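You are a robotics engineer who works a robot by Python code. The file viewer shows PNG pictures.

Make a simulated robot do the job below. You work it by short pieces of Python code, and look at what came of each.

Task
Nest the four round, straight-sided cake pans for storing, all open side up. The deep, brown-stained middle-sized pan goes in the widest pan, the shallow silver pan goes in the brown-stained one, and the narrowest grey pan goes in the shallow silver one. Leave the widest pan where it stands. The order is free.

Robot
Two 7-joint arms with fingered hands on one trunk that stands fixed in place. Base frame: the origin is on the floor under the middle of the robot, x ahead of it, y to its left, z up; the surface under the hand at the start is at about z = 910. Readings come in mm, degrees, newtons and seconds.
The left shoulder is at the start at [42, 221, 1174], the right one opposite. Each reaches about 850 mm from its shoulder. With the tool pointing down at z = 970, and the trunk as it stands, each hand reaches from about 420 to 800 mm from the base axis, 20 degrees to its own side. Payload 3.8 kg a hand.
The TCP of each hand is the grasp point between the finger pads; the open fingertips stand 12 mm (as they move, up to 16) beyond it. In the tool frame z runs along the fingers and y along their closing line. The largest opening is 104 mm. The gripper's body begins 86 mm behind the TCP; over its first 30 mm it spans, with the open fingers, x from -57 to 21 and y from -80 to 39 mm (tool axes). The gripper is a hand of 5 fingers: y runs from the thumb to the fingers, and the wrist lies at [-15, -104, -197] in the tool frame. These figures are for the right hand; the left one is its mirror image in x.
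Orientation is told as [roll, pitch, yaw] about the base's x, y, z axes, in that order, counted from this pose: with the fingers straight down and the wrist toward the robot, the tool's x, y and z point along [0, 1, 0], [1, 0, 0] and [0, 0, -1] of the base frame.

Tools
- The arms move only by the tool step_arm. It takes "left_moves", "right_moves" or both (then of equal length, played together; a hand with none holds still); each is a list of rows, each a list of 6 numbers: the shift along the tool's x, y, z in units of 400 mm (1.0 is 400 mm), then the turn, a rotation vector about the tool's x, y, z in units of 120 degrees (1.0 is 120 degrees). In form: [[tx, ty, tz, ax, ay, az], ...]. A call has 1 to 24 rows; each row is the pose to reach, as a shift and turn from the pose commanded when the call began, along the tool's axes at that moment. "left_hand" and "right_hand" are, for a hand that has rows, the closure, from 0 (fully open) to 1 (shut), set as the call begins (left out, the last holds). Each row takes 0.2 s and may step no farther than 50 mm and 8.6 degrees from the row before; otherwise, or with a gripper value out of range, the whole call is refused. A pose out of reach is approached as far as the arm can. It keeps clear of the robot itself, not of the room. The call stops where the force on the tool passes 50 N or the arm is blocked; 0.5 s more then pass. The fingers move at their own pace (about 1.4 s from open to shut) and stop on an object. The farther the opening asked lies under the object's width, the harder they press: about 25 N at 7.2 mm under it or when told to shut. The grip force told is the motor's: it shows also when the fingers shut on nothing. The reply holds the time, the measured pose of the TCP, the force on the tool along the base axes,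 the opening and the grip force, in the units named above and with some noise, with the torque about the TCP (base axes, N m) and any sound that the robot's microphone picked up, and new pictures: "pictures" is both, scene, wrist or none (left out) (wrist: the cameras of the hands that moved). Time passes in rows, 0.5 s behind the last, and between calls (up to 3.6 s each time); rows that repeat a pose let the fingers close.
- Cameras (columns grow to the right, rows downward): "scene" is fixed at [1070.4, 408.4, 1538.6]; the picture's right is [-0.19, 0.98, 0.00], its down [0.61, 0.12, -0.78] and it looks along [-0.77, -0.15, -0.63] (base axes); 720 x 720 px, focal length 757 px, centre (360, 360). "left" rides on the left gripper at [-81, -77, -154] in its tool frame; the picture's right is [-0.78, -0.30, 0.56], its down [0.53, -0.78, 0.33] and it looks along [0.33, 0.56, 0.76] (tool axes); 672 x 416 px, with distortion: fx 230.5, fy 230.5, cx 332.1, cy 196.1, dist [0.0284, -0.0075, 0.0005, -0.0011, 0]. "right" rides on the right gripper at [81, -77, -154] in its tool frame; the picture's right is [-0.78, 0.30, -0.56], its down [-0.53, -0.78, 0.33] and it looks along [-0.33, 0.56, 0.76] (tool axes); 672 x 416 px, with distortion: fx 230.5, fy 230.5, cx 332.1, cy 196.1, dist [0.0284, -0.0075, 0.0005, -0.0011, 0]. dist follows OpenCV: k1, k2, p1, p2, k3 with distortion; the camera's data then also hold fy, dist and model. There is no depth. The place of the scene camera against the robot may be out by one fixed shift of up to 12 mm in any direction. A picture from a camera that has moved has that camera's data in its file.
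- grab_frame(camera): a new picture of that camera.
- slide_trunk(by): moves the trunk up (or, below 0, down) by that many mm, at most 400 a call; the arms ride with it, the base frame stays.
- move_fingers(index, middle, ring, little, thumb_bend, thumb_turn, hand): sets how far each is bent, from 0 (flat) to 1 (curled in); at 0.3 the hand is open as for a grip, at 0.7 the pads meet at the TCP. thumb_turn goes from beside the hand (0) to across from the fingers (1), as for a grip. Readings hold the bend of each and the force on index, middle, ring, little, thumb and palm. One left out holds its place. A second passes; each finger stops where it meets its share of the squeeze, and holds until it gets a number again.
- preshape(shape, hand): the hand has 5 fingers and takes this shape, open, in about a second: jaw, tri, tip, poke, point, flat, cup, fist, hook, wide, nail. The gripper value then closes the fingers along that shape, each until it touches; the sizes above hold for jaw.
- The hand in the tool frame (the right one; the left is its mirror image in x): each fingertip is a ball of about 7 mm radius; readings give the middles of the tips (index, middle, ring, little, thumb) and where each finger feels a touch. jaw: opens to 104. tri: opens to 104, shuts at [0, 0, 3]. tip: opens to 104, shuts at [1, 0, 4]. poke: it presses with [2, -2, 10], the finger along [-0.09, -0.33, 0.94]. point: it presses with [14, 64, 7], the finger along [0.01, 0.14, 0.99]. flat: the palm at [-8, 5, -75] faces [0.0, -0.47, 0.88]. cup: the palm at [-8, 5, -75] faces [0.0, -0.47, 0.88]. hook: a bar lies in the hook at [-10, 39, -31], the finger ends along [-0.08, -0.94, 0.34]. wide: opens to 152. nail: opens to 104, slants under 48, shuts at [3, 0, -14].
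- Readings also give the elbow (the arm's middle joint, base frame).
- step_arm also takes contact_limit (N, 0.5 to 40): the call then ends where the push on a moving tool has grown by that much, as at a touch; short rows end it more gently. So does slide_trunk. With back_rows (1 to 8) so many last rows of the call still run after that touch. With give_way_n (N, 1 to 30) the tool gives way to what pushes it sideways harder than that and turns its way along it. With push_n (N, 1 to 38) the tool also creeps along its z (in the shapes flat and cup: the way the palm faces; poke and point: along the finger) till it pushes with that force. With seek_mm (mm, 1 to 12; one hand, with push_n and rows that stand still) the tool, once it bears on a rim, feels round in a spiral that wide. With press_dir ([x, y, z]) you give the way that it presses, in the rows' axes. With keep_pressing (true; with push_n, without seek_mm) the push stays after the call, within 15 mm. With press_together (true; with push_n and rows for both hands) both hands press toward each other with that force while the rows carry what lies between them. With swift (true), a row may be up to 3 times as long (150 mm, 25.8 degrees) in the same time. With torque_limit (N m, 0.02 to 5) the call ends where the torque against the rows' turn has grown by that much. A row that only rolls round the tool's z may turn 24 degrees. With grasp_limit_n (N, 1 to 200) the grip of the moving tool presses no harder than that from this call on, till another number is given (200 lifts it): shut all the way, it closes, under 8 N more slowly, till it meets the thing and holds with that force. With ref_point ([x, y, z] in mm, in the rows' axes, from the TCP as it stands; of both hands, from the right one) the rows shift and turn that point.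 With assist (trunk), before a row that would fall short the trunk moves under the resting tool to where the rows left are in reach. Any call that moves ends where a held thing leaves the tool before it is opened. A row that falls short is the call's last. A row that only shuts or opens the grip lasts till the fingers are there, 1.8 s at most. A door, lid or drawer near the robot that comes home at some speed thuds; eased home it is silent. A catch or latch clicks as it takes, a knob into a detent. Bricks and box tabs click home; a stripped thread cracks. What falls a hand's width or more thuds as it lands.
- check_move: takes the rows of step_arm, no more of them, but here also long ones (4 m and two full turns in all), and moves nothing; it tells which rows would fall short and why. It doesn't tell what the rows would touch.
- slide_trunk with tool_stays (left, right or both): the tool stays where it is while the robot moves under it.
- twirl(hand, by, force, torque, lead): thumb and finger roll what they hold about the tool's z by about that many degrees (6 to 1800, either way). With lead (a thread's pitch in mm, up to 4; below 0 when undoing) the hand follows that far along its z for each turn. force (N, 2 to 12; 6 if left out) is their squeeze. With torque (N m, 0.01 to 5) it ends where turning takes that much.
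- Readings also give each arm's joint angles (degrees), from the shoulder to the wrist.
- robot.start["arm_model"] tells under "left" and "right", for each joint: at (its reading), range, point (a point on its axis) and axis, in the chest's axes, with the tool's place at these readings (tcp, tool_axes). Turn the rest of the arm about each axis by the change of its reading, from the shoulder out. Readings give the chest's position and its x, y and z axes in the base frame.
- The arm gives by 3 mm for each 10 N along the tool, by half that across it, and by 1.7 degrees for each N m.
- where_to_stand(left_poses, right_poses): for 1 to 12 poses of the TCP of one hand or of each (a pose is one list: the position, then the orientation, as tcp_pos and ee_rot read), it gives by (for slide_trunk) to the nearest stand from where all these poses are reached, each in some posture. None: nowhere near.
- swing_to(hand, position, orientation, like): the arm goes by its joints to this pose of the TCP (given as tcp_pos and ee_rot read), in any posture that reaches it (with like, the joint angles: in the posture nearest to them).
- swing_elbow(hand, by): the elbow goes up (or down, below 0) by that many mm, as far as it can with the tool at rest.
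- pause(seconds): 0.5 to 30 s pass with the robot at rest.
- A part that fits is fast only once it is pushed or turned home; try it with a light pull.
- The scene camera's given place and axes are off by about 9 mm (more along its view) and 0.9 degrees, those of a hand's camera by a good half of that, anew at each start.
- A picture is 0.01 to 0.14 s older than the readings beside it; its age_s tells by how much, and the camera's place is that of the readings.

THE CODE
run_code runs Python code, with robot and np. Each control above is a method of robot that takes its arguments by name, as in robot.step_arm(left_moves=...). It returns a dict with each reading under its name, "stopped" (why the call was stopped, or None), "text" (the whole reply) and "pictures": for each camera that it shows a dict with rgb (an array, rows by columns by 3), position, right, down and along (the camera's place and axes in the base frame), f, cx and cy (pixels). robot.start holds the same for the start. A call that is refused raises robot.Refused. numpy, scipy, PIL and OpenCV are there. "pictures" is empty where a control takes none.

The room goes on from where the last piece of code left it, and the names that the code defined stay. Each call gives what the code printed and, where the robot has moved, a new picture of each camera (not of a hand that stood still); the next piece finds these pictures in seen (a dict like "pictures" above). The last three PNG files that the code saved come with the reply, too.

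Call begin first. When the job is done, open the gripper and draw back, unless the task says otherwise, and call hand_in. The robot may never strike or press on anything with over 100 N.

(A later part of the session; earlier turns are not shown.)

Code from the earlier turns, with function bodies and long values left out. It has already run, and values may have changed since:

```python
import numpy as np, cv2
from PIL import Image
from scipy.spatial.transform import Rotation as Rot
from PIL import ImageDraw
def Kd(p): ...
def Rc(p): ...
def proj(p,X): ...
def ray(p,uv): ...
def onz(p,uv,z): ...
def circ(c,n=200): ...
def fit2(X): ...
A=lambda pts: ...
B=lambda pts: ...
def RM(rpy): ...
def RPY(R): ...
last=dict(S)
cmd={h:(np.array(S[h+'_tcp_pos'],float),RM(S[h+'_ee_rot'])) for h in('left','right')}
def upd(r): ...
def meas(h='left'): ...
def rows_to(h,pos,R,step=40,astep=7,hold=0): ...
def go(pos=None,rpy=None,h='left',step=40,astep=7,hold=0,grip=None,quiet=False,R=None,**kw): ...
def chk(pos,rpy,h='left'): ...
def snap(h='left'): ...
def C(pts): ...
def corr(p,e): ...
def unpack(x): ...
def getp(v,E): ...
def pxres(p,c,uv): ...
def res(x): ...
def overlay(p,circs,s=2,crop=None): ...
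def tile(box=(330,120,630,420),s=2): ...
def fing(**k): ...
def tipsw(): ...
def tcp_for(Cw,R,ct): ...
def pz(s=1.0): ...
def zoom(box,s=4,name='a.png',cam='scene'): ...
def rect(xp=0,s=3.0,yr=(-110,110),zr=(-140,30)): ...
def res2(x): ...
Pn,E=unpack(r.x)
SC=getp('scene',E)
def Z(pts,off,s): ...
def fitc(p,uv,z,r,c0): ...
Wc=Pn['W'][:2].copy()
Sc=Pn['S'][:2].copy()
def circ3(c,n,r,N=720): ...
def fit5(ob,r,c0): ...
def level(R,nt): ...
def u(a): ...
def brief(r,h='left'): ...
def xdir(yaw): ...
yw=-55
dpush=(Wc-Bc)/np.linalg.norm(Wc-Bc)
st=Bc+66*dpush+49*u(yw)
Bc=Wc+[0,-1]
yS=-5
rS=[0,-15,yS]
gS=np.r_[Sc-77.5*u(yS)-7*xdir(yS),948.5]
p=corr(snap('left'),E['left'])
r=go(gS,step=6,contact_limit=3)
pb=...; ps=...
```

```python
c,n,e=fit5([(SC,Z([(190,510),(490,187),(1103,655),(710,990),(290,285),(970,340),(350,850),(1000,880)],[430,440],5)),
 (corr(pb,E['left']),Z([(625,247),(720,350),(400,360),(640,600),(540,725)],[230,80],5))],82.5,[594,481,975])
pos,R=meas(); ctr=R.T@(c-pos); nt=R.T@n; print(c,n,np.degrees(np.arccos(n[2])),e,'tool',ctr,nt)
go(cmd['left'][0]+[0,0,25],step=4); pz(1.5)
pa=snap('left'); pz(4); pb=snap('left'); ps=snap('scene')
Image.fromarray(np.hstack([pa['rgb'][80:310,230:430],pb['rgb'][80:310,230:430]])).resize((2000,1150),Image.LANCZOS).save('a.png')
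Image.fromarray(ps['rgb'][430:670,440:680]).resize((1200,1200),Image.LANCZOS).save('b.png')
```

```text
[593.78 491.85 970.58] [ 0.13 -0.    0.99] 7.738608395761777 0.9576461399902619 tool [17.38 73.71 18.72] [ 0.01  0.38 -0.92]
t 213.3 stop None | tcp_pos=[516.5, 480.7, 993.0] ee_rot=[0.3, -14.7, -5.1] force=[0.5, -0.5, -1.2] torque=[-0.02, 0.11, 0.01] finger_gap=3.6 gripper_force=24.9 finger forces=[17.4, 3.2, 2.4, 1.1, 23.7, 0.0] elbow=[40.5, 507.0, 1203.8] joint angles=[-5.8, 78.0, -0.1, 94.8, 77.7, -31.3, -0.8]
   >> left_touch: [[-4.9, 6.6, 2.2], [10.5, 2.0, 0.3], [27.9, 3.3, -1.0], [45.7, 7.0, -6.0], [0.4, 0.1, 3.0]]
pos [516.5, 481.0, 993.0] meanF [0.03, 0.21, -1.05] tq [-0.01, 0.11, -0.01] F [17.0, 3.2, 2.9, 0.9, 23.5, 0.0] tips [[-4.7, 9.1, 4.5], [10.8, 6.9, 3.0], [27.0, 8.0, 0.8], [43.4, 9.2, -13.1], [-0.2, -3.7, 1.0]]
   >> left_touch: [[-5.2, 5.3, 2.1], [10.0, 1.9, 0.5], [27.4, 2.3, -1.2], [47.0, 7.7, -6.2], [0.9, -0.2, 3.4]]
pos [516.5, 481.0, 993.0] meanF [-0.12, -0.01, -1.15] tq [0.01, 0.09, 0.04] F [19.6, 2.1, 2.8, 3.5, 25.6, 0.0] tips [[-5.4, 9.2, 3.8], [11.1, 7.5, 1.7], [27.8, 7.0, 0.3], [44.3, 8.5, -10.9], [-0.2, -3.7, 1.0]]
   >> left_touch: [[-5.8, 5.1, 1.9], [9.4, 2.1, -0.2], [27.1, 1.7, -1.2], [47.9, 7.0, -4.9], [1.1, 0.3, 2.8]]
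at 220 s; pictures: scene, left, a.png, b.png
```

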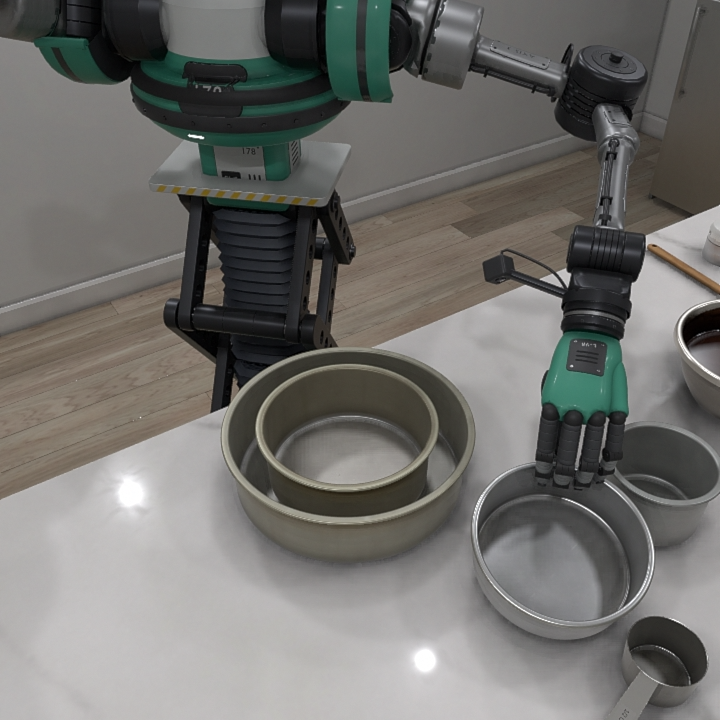

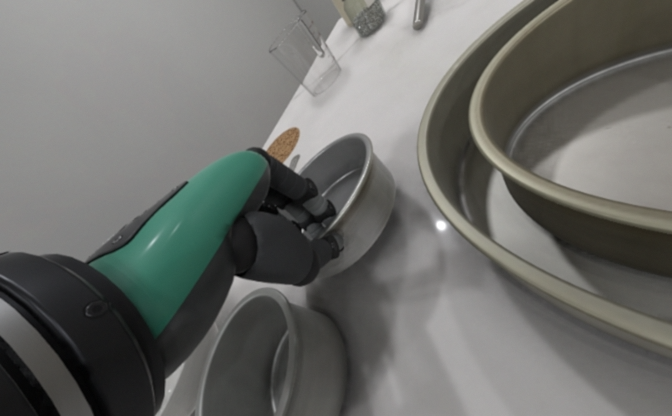

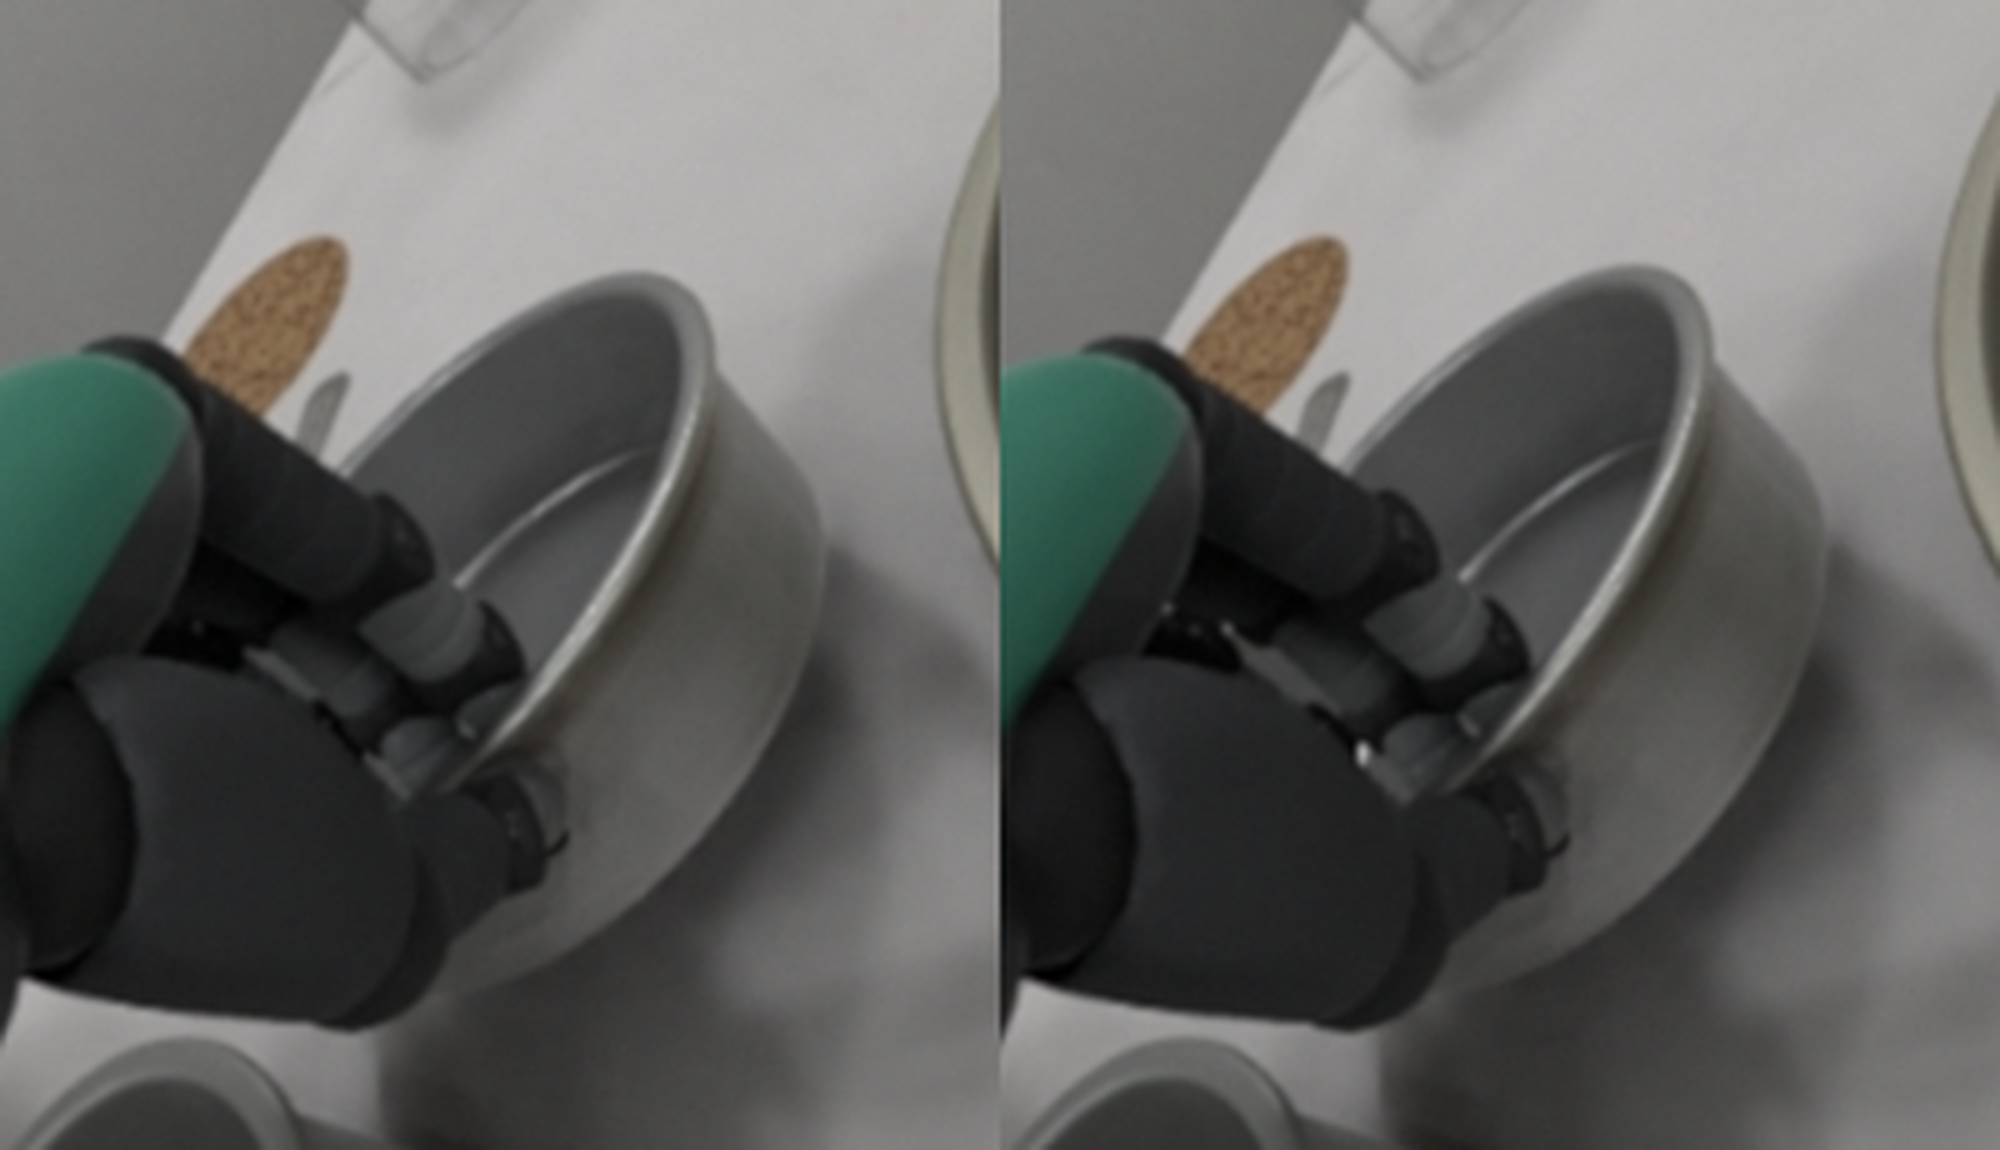

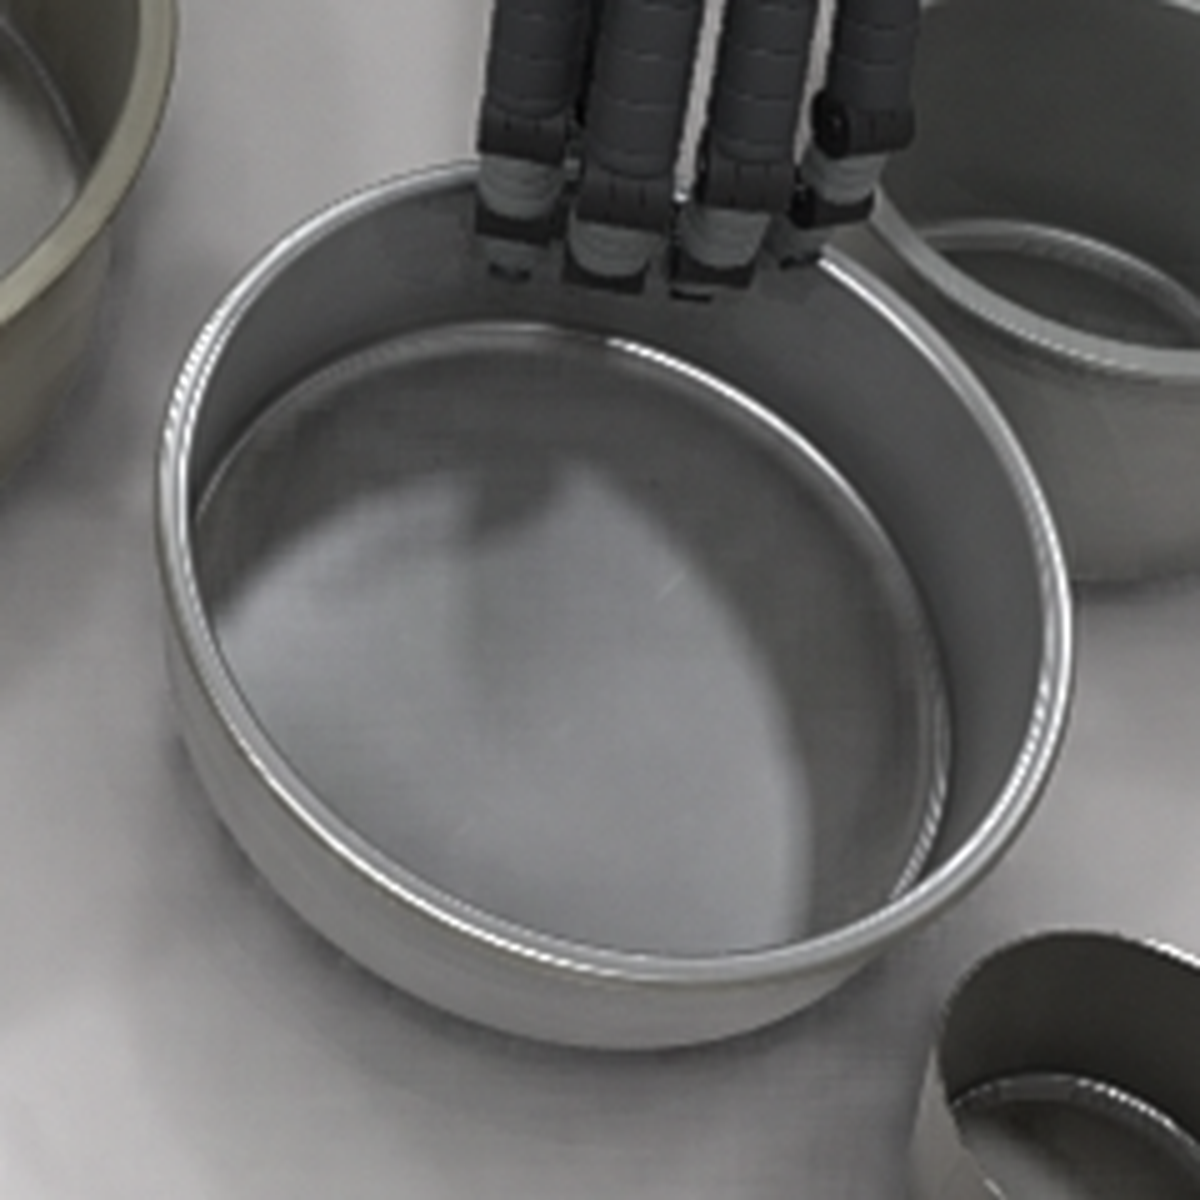

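```python
c,n,e=fit5([(SC,Z([(154,490),(470,160),(1077,640),(700,990),(260,255),(950,335),(320,850),(970,880)],[440,430],5)),
 (corr(pb,E['left']),Z([(635,264),(713,350),(420,388),(630,620),(540,730)],[230,80],5))],82.5,[594,481,990])
pos,R=meas(); ctr=R.T@(c-pos); nt=R.T@n; print(c,n,np.degrees(np.arccos(n[2])),e,'tool',ctr,nt)
held=lambda r:(not r['stopped']) and r['left_finger forces'][4]>10
r=go(cmd['left'][0]+[0,0,82],step=10)
yS2=-40; RS2=RM([0,-15,yS2])
if held(r): r=go(tcp_for([*Bc,1072],RS2,ctr),R=RS2,step=14,astep=2.5)
pb=snap('left'); ps=snap('scene'); pos,R=meas()
def dots(im,p,X,s,off,col=(0,255,0)):
    d=ImageDraw.Draw(im)
    for a,b in (proj(p,X)-off+.5)*s-.5: d.ellipse([a-1,b-1,a+1,b+1],fill=col)
im=overlay(corr(pb,E['left']),[np.r_[Bc,987,97.6]],4,(230,60,530,340)); dots(im,corr(pb,E['left']),circ3(pos+R@ctr,R@nt,82.5,60),4,[230,60]); im.save('a.png')
im=overlay(corr(ps,E['scene']),[np.r_[Bc,987,97.6]],4,(210,270,490,540)); dots(im,SC,circ3(pos+R@ctr,R@nt,82.5,60),4,[210,270]); im.save('b.png')
```

```text
[593.63 492.63 988.6 ] [0.18 0.04 0.98] 10.678135996322453 1.2181660890434547 tool [18.31 72.2  23.58] [ 0.06  0.42 -0.91]
t 222.4 stop None | tcp_pos=[517.1, 481.7, 1075.8] ee_rot=[0.3, -14.7, -5.1] force=[-0.6, 0.4, -0.4] torque=[0.01, 0.07, -0.01] finger_gap=3.7 gripper_force=24.8 finger forces=[18.3, 1.8, 4.0, 1.7, 24.4, 0.0] elbow=[37.4, 508.9, 1228.6] joint angles=[-12.3, 81.2, 16.4, 97.9, 81.4, -41.4, 0.2]
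   >> left_touch: [[-6.4, 5.3, 2.3], [8.3, 2.2, -0.1], [28.8, 1.5, -0.8], [47.6, 7.6, -4.7], [1.0, -0.5, 3.3]]
t 225.8 stop None | tcp_pos=[409.8, 302.4, 1077.7] ee_rot=[0.0, -14.6, -40.0] force=[0.3, -0.3, -2.5] torque=[0.05, 0.05, 0.02] finger_gap=3.7 gripper_force=25.4 finger forces=[18.0, 1.4, 3.8, 1.8, 23.7, 0.0] elbow=[-6.3, 490.2, 1156.7] joint angles=[-22.6, 63.7, 31.3, 124.6, 91.1, -58.1, -23.3]
   >> left_touch: [[-5.9, 5.0, 1.6], [8.7, 0.7, 0.3], [28.3, 1.8, -1.1], [48.1, 7.8, -5.1], [1.4, -0.7, 3.4]]
at 227 s; pictures: scene, left, a.png, b.png
```

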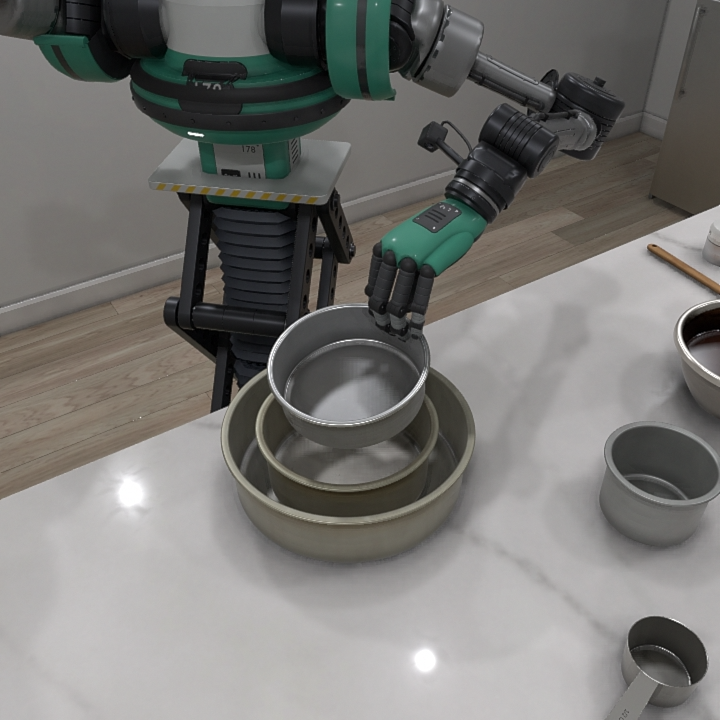

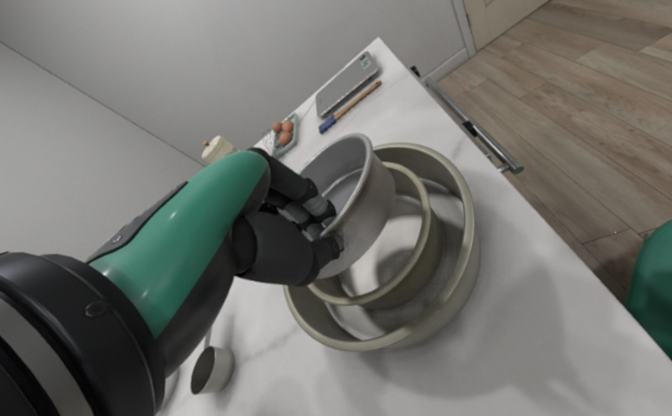

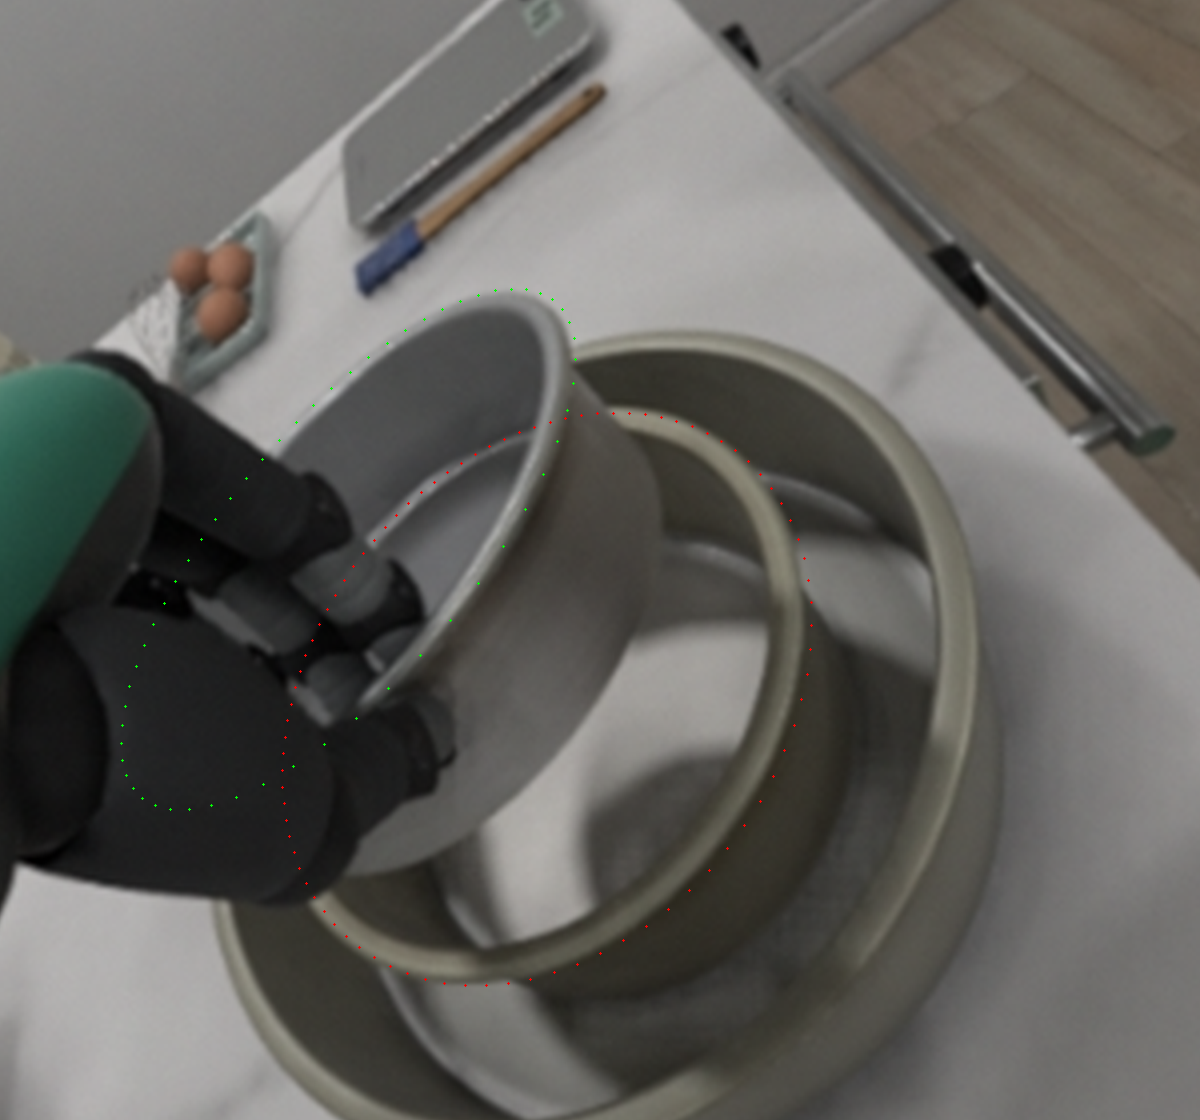

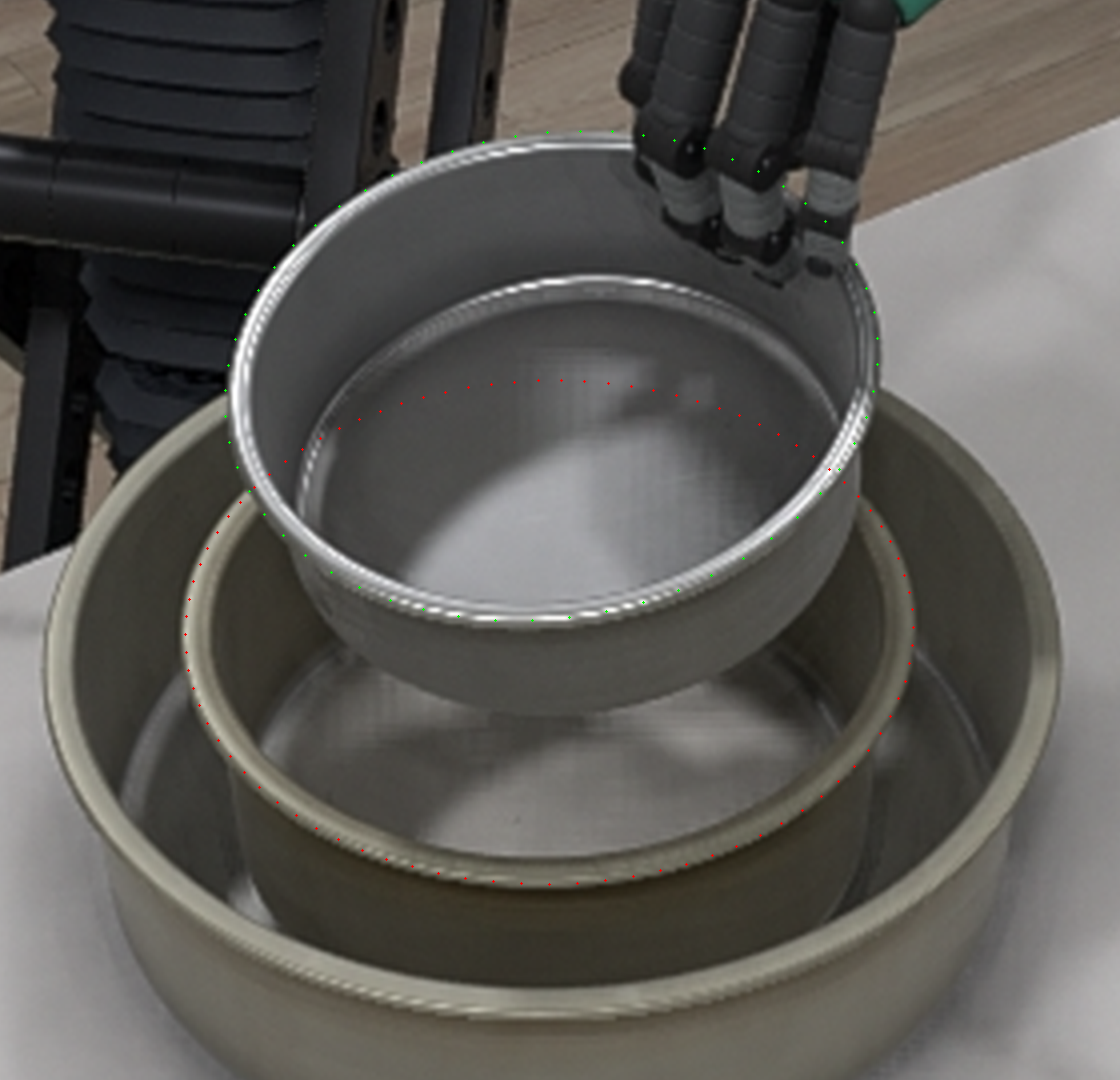

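```python
n=RS2@nt; d=n[:2]/np.linalg.norm(n[:2]); t0=np.degrees(np.arccos(n[2]))
def Rtilt(t): return Rot.from_rotvec(np.radians(t-t0)*np.array([-d[1],d[0],0])).as_matrix()@RS2
RT=Rtilt(15); print(d,t0,RPY(RT))
r=go(tcp_for([*(Bc+2.5*d),1040],RT,ctr),R=RT,step=8,astep=1.5)
if held(r): r=go(tcp_for([*(Bc+2.5*d),1003],RT,ctr),R=RT,step=4,contact_limit=2)
pz(0.5)
pb=snap('left'); ps=snap('scene'); pos,R=meas(); print(pos+R@ctr-np.r_[Bc,0])
im=overlay(corr(pb,E['left']),[np.r_[Bc,987,97.6]],4,(230,60,530,340)); im.save('a.png')
im=overlay(corr(ps,E['scene']),[np.r_[Bc,987,97.6]],4,(210,290,490,560)); im.save('b.png')
```

```text
[ 0.94 -0.34] 10.489022346330435 [ -1.57 -10.76 -39.65]
t 227.9 stop None | tcp_pos=[412.0, 303.0, 1050.6] ee_rot=[-1.7, -10.4, -39.7] force=[-0.1, -0.5, -1.0] torque=[0.04, 0.05, -0.01] finger_gap=3.7 gripper_force=24.9 finger forces=[17.8, 1.2, 3.9, 1.5, 23.5, 0.1] elbow=[8.5, 497.9, 1175.4] joint angles=[-20.7, 68.5, 24.7, 121.7, 90.8, -56.4, -21.7]
   >> left_touch: [[-6.5, 5.1, 2.2], [9.0, 1.3, 0.4], [27.7, 2.1, -1.3], [47.7, 7.2, -5.0], [1.0, -1.6, 3.5]]
t 230.3 stop None | tcp_pos=[415.0, 301.5, 1014.2] ee_rot=[-1.7, -10.3, -39.6] force=[0.0, -0.5, -0.7] torque=[0.01, 0.11, 0.01] finger_gap=3.7 gripper_force=25.0 finger forces=[18.0, 1.2, 3.6, 2.0, 23.5, 0.0] elbow=[5.2, 493.5, 1165.0] joint angles=[-20.9, 67.2, 19.5, 120.1, 88.6, -52.3, -24.3]
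   >> left_touch: [[-5.9, 4.7, 2.0], [9.1, 0.6, -0.9], [27.7, 2.0, -1.0], [48.2, 7.5, -5.3], [0.6, -1.4, 2.3]]
pos [415.0, 301.5, 1014.4] meanF [-0.09, -0.22, -0.93] tq [0.06, 0.12, 0.02] F [18.3, 1.2, 3.7, 2.0, 23.4, 0.0] tips [[-5.1, 8.3, 2.9], [10.6, 5.6, 3.5], [28.3, 5.8, 1.8], [43.7, 8.3, -11.9], [-0.2, -5.0, 0.3]]
   >> left_touch: [[-5.9, 4.7, 1.4], [9.3, 0.5, 0.4], [27.8, 1.9, -0.5], [48.3, 8.0, -5.3], [1.0, 0.1, 2.7]]
[   4.14   -0.39 1003.58]
at 232 s; pictures: scene, left, a.png, b.png
```

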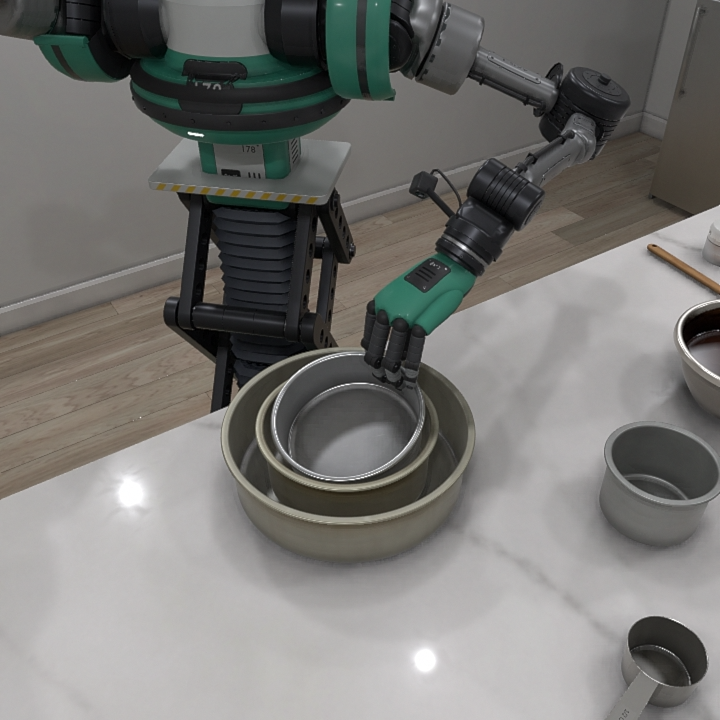

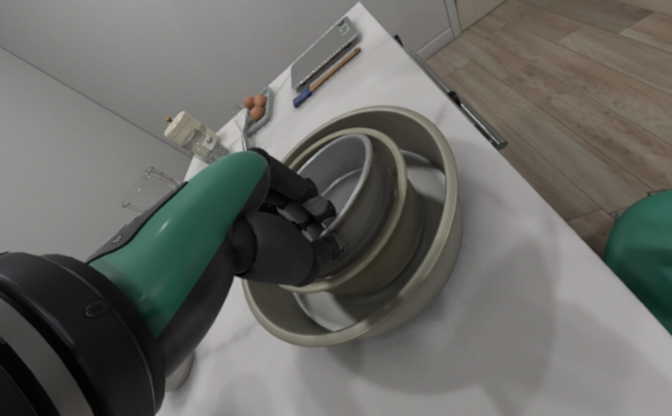

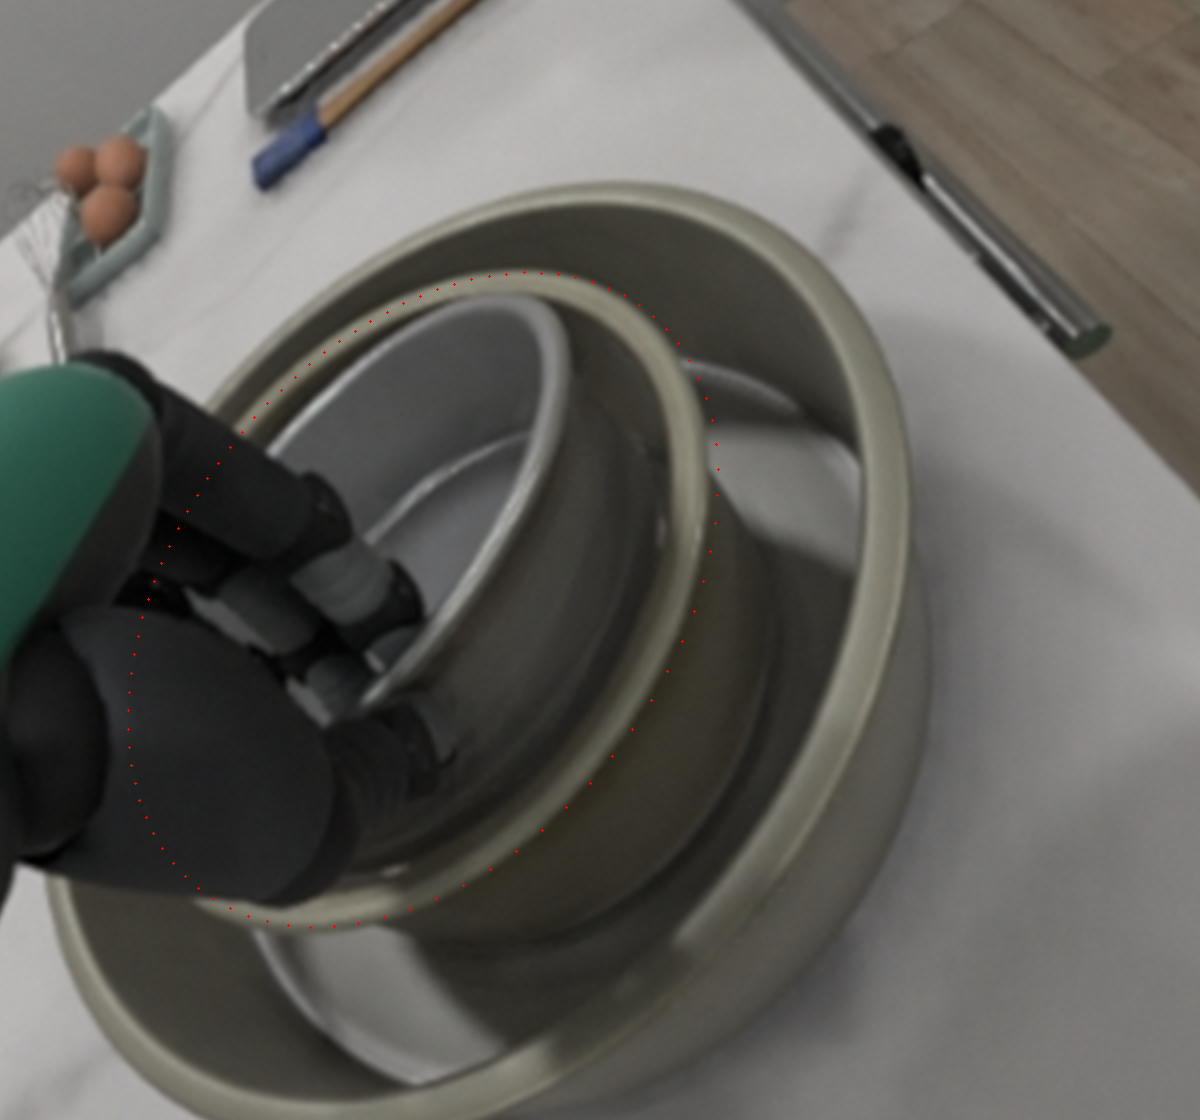

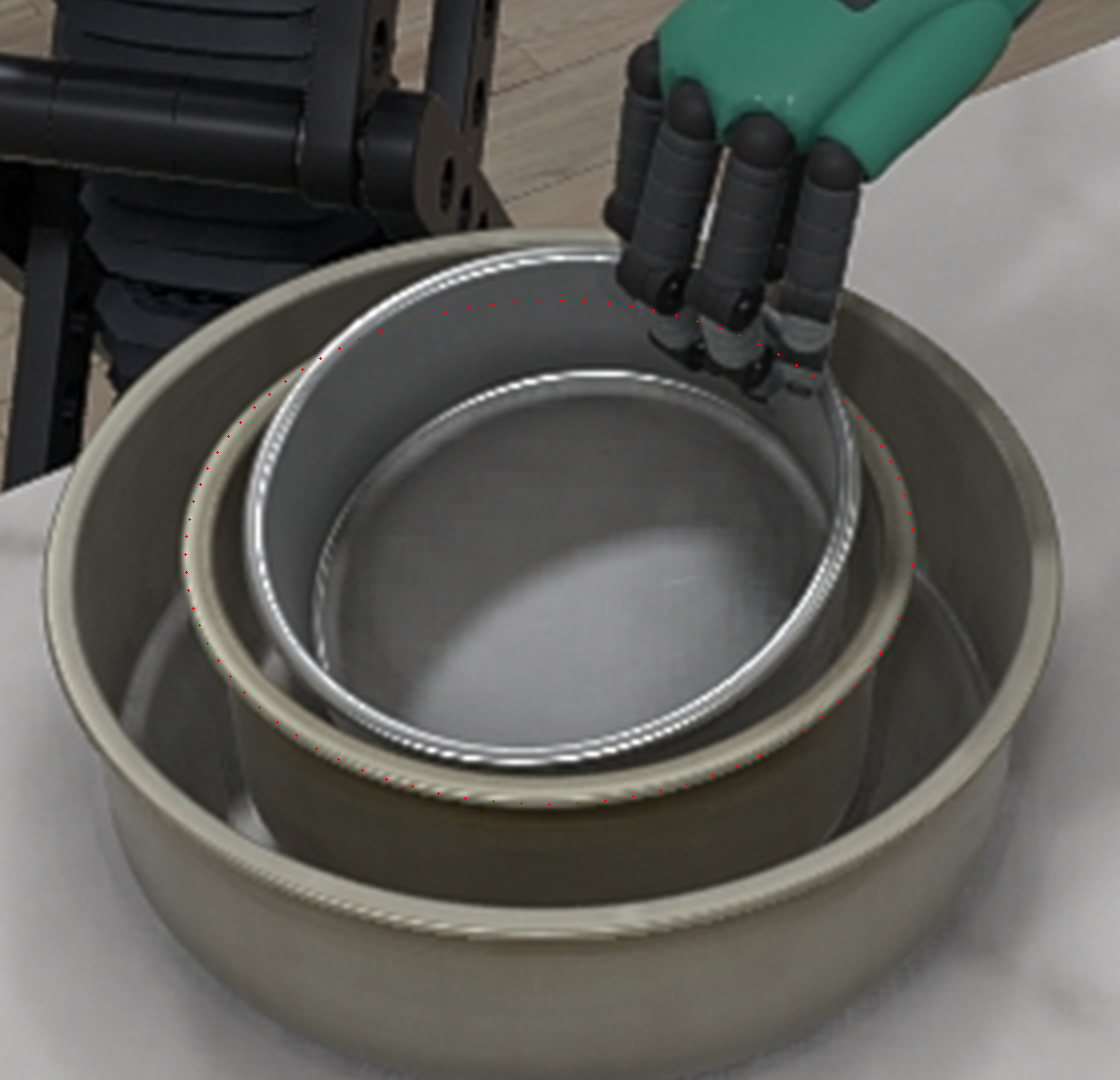

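```python
r=go(tcp_for([*(Bc+4*d),990],RT,ctr),R=RT,step=3,contact_limit=2); pz(0.5)
if held(r):
    r=go(tcp_for([*(Bc+4*d),975],RT,ctr),R=RT,step=1.5,contact_limit=2.5); pz(1)
pb=snap('left'); ps=snap('scene'); pos,R=meas(); print(pos+R@ctr-np.r_[Bc,0])
im=overlay(corr(pb,E['left']),[np.r_[Bc,987,97.6]],4,(230,60,530,340)); im.save('a.png')
im=overlay(corr(ps,E['scene']),[np.r_[Bc,987,97.6]],4,(210,290,490,560)); im.save('b.png')
```

```text
t 233.2 stop None | tcp_pos=[416.0, 298.8, 1000.7] ee_rot=[-1.7, -10.3, -39.6] force=[0.9, -1.3, -1.5] torque=[0.07, 0.07, -0.06] finger_gap=3.7 gripper_force=25.3 finger forces=[17.9, 1.2, 4.2, 1.3, 23.5, 0.1] elbow=[7.5, 496.6, 1169.2] joint angles=[-21.2, 67.9, 17.1, 119.2, 88.5, -49.6, -25.2]
   >> left_touch: [[-6.2, 5.3, 2.3], [8.5, 1.2, 0.1], [27.8, 2.0, -1.4], [48.3, 7.2, -5.2], [0.3, -1.1, 3.3]]
pos [416.0, 298.9, 1001.0] meanF [-0.11, -0.31, -1.48] tq [0.05, 0.09, 0.0] F [17.8, 1.2, 4.3, 1.2, 23.6, 0.1] tips [[-5.1, 8.3, 2.9], [10.6, 5.6, 3.5], [27.8, 7.2, 0.4], [45.3, 9.2, -10.9], [-0.2, -5.0, 0.3]]
   >> left_touch: [[-5.4, 5.1, 1.5], [8.2, 1.2, -0.1], [28.1, 2.6, -1.4], [47.9, 7.0, -5.1], [1.7, -0.9, 2.8]]
t 236.2 stop stopped in row 10 (left hand): the force on the tool changed by as much as was asked; the commanded pose now lies on the row's line, as far along as the tool got | tcp_pos=[416.3, 299.7, 991.6] ee_rot=[-1.7, -10.3, -39.6] force=[-0.3, -0.2, -0.5] torque=[0.05, 0.04, -0.03] finger_gap=3.7 gripper_force=24.6 finger forces=[17.1, 1.3, 4.7, 0.9, 22.7, 0.0] elbow=[4.8, 493.0, 1163.6] joint angles=[-21.0, 67.5, 15.8, 118.6, 88.1, -48.8, -26.1]
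   >> left_touch: [[-6.4, 5.3, 2.7], [10.3, 0.9, 0.8], [28.9, 2.8, -1.1], [46.8, 8.4, -5.4], [1.2, -1.2, 3.0]]
   >> stopped in row 10 (left hand): the force on the tool changed by as much as was asked; the commanded pose now lies on the row's line, as far along as the tool got
pos [414.3, 301.1, 991.6] meanF [0.01, -0.05, -0.8] tq [0.07, 0.04, 0.03] F [17.3, 1.3, 4.4, 0.8, 22.9, 0.1] tips [[-6.1, 8.1, 3.2], [10.6, 5.6, 3.5], [27.8, 7.2, 0.4], [43.8, 9.2, -10.2], [-0.2, -5.0, 0.3]]
   >> left_touch: [[-6.2, 4.9, 1.9], [9.5, 0.9, 1.2], [29.3, 3.2, -1.6], [47.0, 7.7, -5.0], [1.2, -1.3, 3.1]]
[  3.46  -0.65 980.81]
at 238 s; pictures: scene, left, a.png, b.png
```

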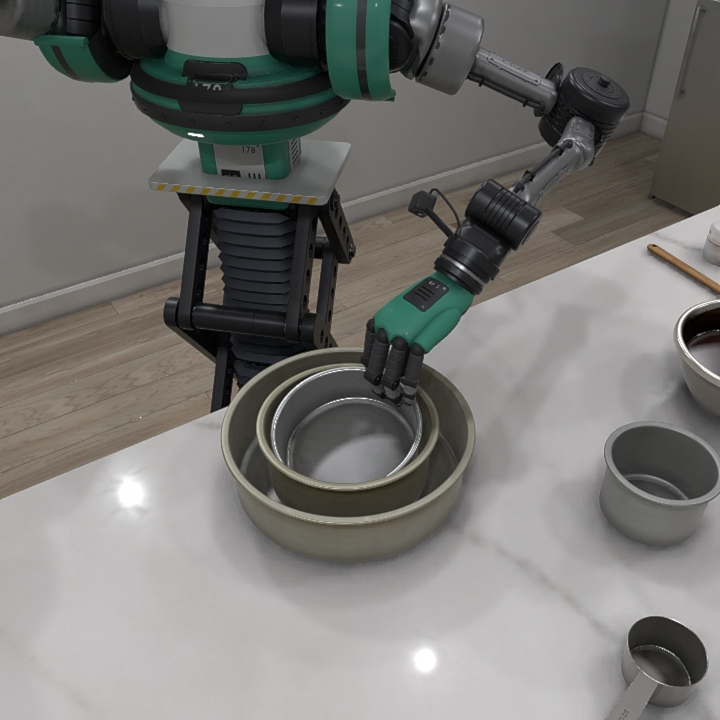

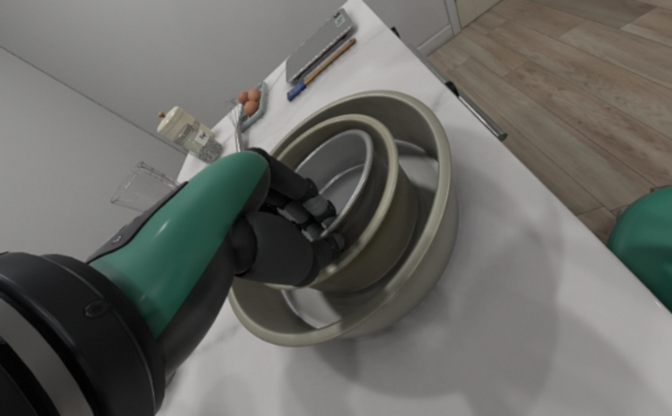

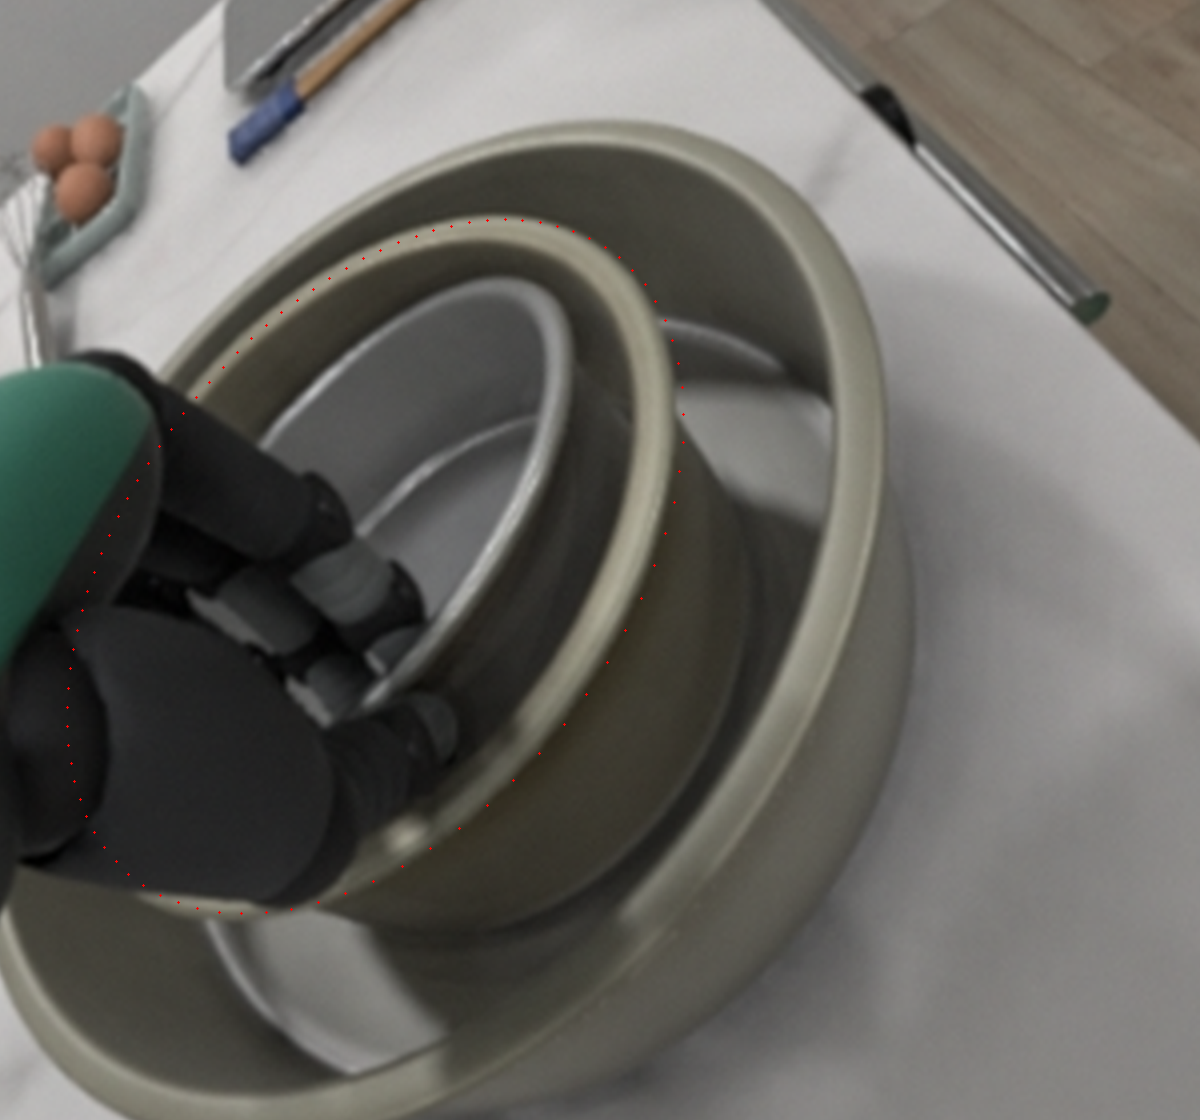

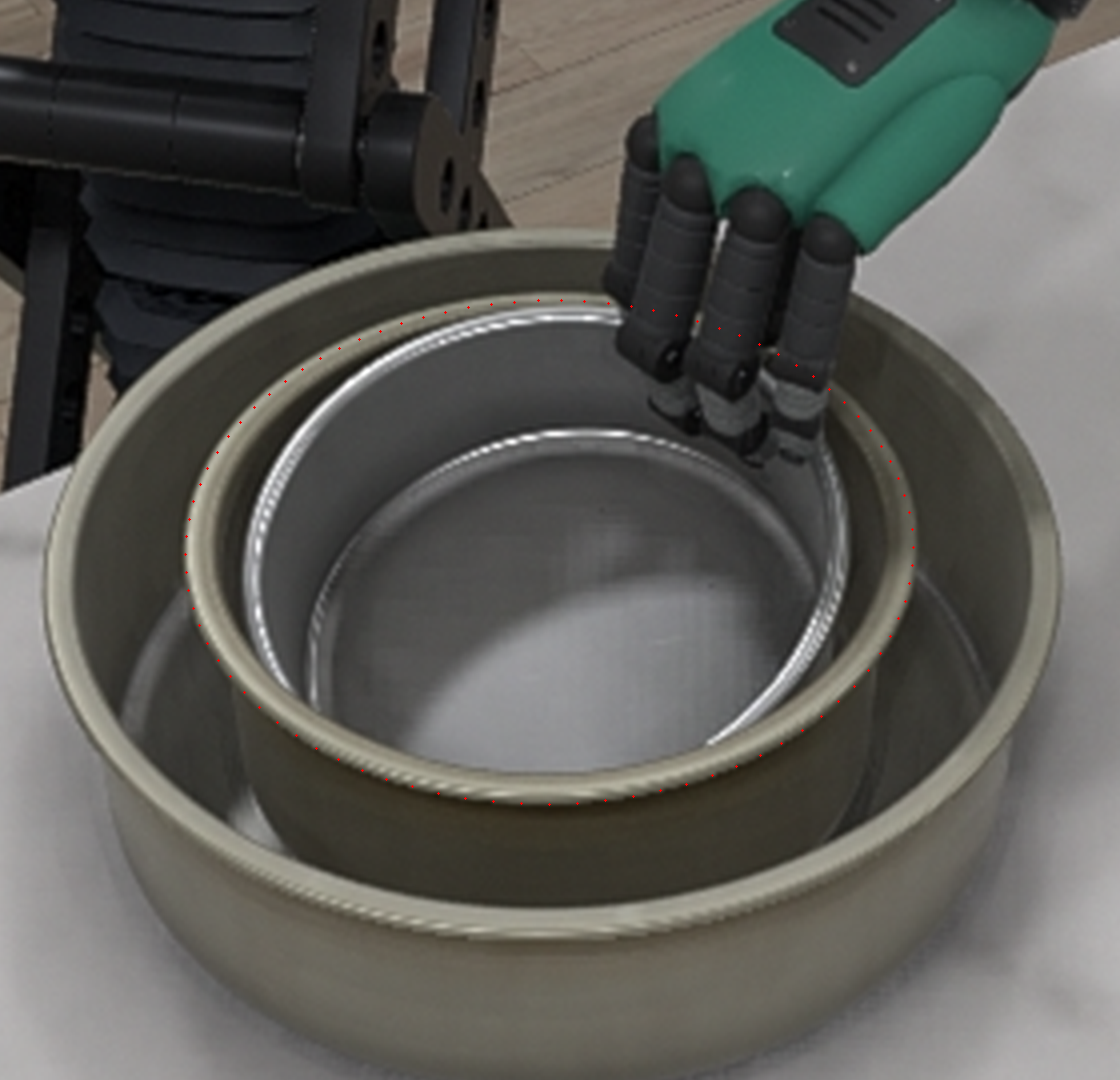

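```python
for g in (0.93,0.895,0.86,0.82):
    r=go(grip=g,hold=1); r=pz(0.5)
    if max(r['left_finger forces'])<0.25 and g<0.9: break
pb=snap('left'); ps=snap('scene')
im=overlay(corr(pb,E['left']),[np.r_[Bc,987,97.6]],4,(230,60,530,340)); im.save('a.png')
im=overlay(corr(ps,E['scene']),[np.r_[Bc,987,97.6]],4,(210,290,490,560)); im.save('b.png')
```

```text
t 239.2 stop None | tcp_pos=[414.6, 301.0, 991.9] ee_rot=[-1.6, -10.4, -39.6] force=[0.6, -1.5, -0.2] torque=[0.0, 0.02, -0.03] finger_gap=7.6 gripper_force=0.0 finger forces=[1.4, 0.1, 0.1, 0.1, 6.7, 0.1] elbow=[4.2, 495.3, 1162.2] joint angles=[-21.2, 67.3, 16.1, 118.7, 88.1, -48.9, -26.2]
   >> left_touch: [[-6.7, 5.8, 2.4], -, -, -, [0.9, -7.6, 2.0]]
pos [414.8, 300.8, 991.7] meanF [1.24, -0.72, 1.69] tq [0.02, 0.02, -0.04] F [1.6, 0.1, 0.0, 0.1, 6.8, 0.0] tips [[-5.8, 9.6, 3.3], [11.4, 8.3, 2.7], [28.1, 8.4, 1.1], [44.7, 10.1, -10.6], [-0.5, -6.1, 0.6]]
   >> left_touch: [[-7.4, 4.7, 2.4], -, -, -, [0.0, -9.6, 0.5]]
t 240.3 stop None | tcp_pos=[414.3, 301.2, 991.5] ee_rot=[-1.6, -10.5, -39.7] force=[0.0, -0.5, 0.8] torque=[0.0, 0.02, 0.01] finger_gap=10.6 gripper_force=0.0 finger forces=[0.2, 0.0, 0.2, 0.0, 5.1, 0.1] elbow=[4.2, 495.3, 1162.2] joint angles=[-21.2, 67.3, 16.1, 118.6, 88.1, -48.9, -26.2]
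   >> left_touch: [-, -, -, -, [-0.1, -8.5, 1.1]]
pos [414.4, 301.1, 991.8] meanF [0.52, -0.35, 1.12] tq [0.04, 0.05, -0.01] F [0.3, 0.0, 0.0, 0.0, 5.4, 0.0] tips [[-6.4, 11.6, 4.0], [10.6, 8.8, 3.4], [28.1, 8.4, 1.1], [43.8, 11.2, -11.0], [-1.7, -5.3, 0.9]]
   >> left_touch: [[-7.0, 6.2, 1.7], -, -, -, [0.2, -8.5, 0.5]]
t 241.8 stop None | tcp_pos=[415.2, 301.0, 992.3] ee_rot=[-1.5, -10.3, -39.7] force=[0.8, -1.4, 2.6] torque=[0.02, 0.06, -0.02] finger_gap=16.3 gripper_force=0.0 finger forces=[0.0, 0.0, 0.1, 0.0, 6.4, 0.0] elbow=[4.2, 495.3, 1162.2] joint angles=[-21.2, 67.3, 16.1, 118.7, 88.1, -48.9, -26.2]
   >> left_touch: [-, -, -, -, [0.1, -13.7, -0.1]]
pos [415.0, 301.2, 992.8] meanF [1.22, -0.37, 3.29] tq [0.03, 0.05, -0.01] F [0.1, 0.0, 0.1, 0.1, 6.7, 0.0] tips [[-5.7, 13.4, 3.2], [11.0, 10.9, 3.1], [27.9, 10.6, 0.7], [44.3, 13.0, -10.5], [0.1, -9.0, 0.7]]
   >> left_touch: [-, -, -, -, [0.4, -14.6, 1.3]]
t 243.2 stop None | tcp_pos=[415.1, 301.0, 992.8] ee_rot=[-1.6, -10.4, -39.8] force=[2.0, -0.5, 4.2] torque=[0.06, 0.04, -0.02] finger_gap=18.0 gripper_force=0.0 finger forces=[0.0, 0.0, 0.0, 0.0, 7.7, 0.0] elbow=[4.2, 495.3, 1162.2] joint angles=[-21.2, 67.4, 16.1, 118.7, 88.1, -48.9, -26.1]
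   >> left_touch: [-, -, -, -, [-0.4, -15.8, 1.2]]
pos [415.0, 301.1, 992.5] meanF [1.41, -0.65, 3.19] tq [0.03, 0.07, -0.01] F [0.0, 0.1, 0.0, 0.0, 6.7, 0.0] tips [[-6.5, 14.8, 2.6], [11.1, 13.8, 3.3], [28.0, 13.4, 1.2], [44.1, 15.3, -10.1], [0.3, -11.5, -0.1]]
   >> left_touch: [-, -, -, -, [0.5, -17.5, -0.2]]
at 245 s; pictures: scene, left, a.png, b.png
```

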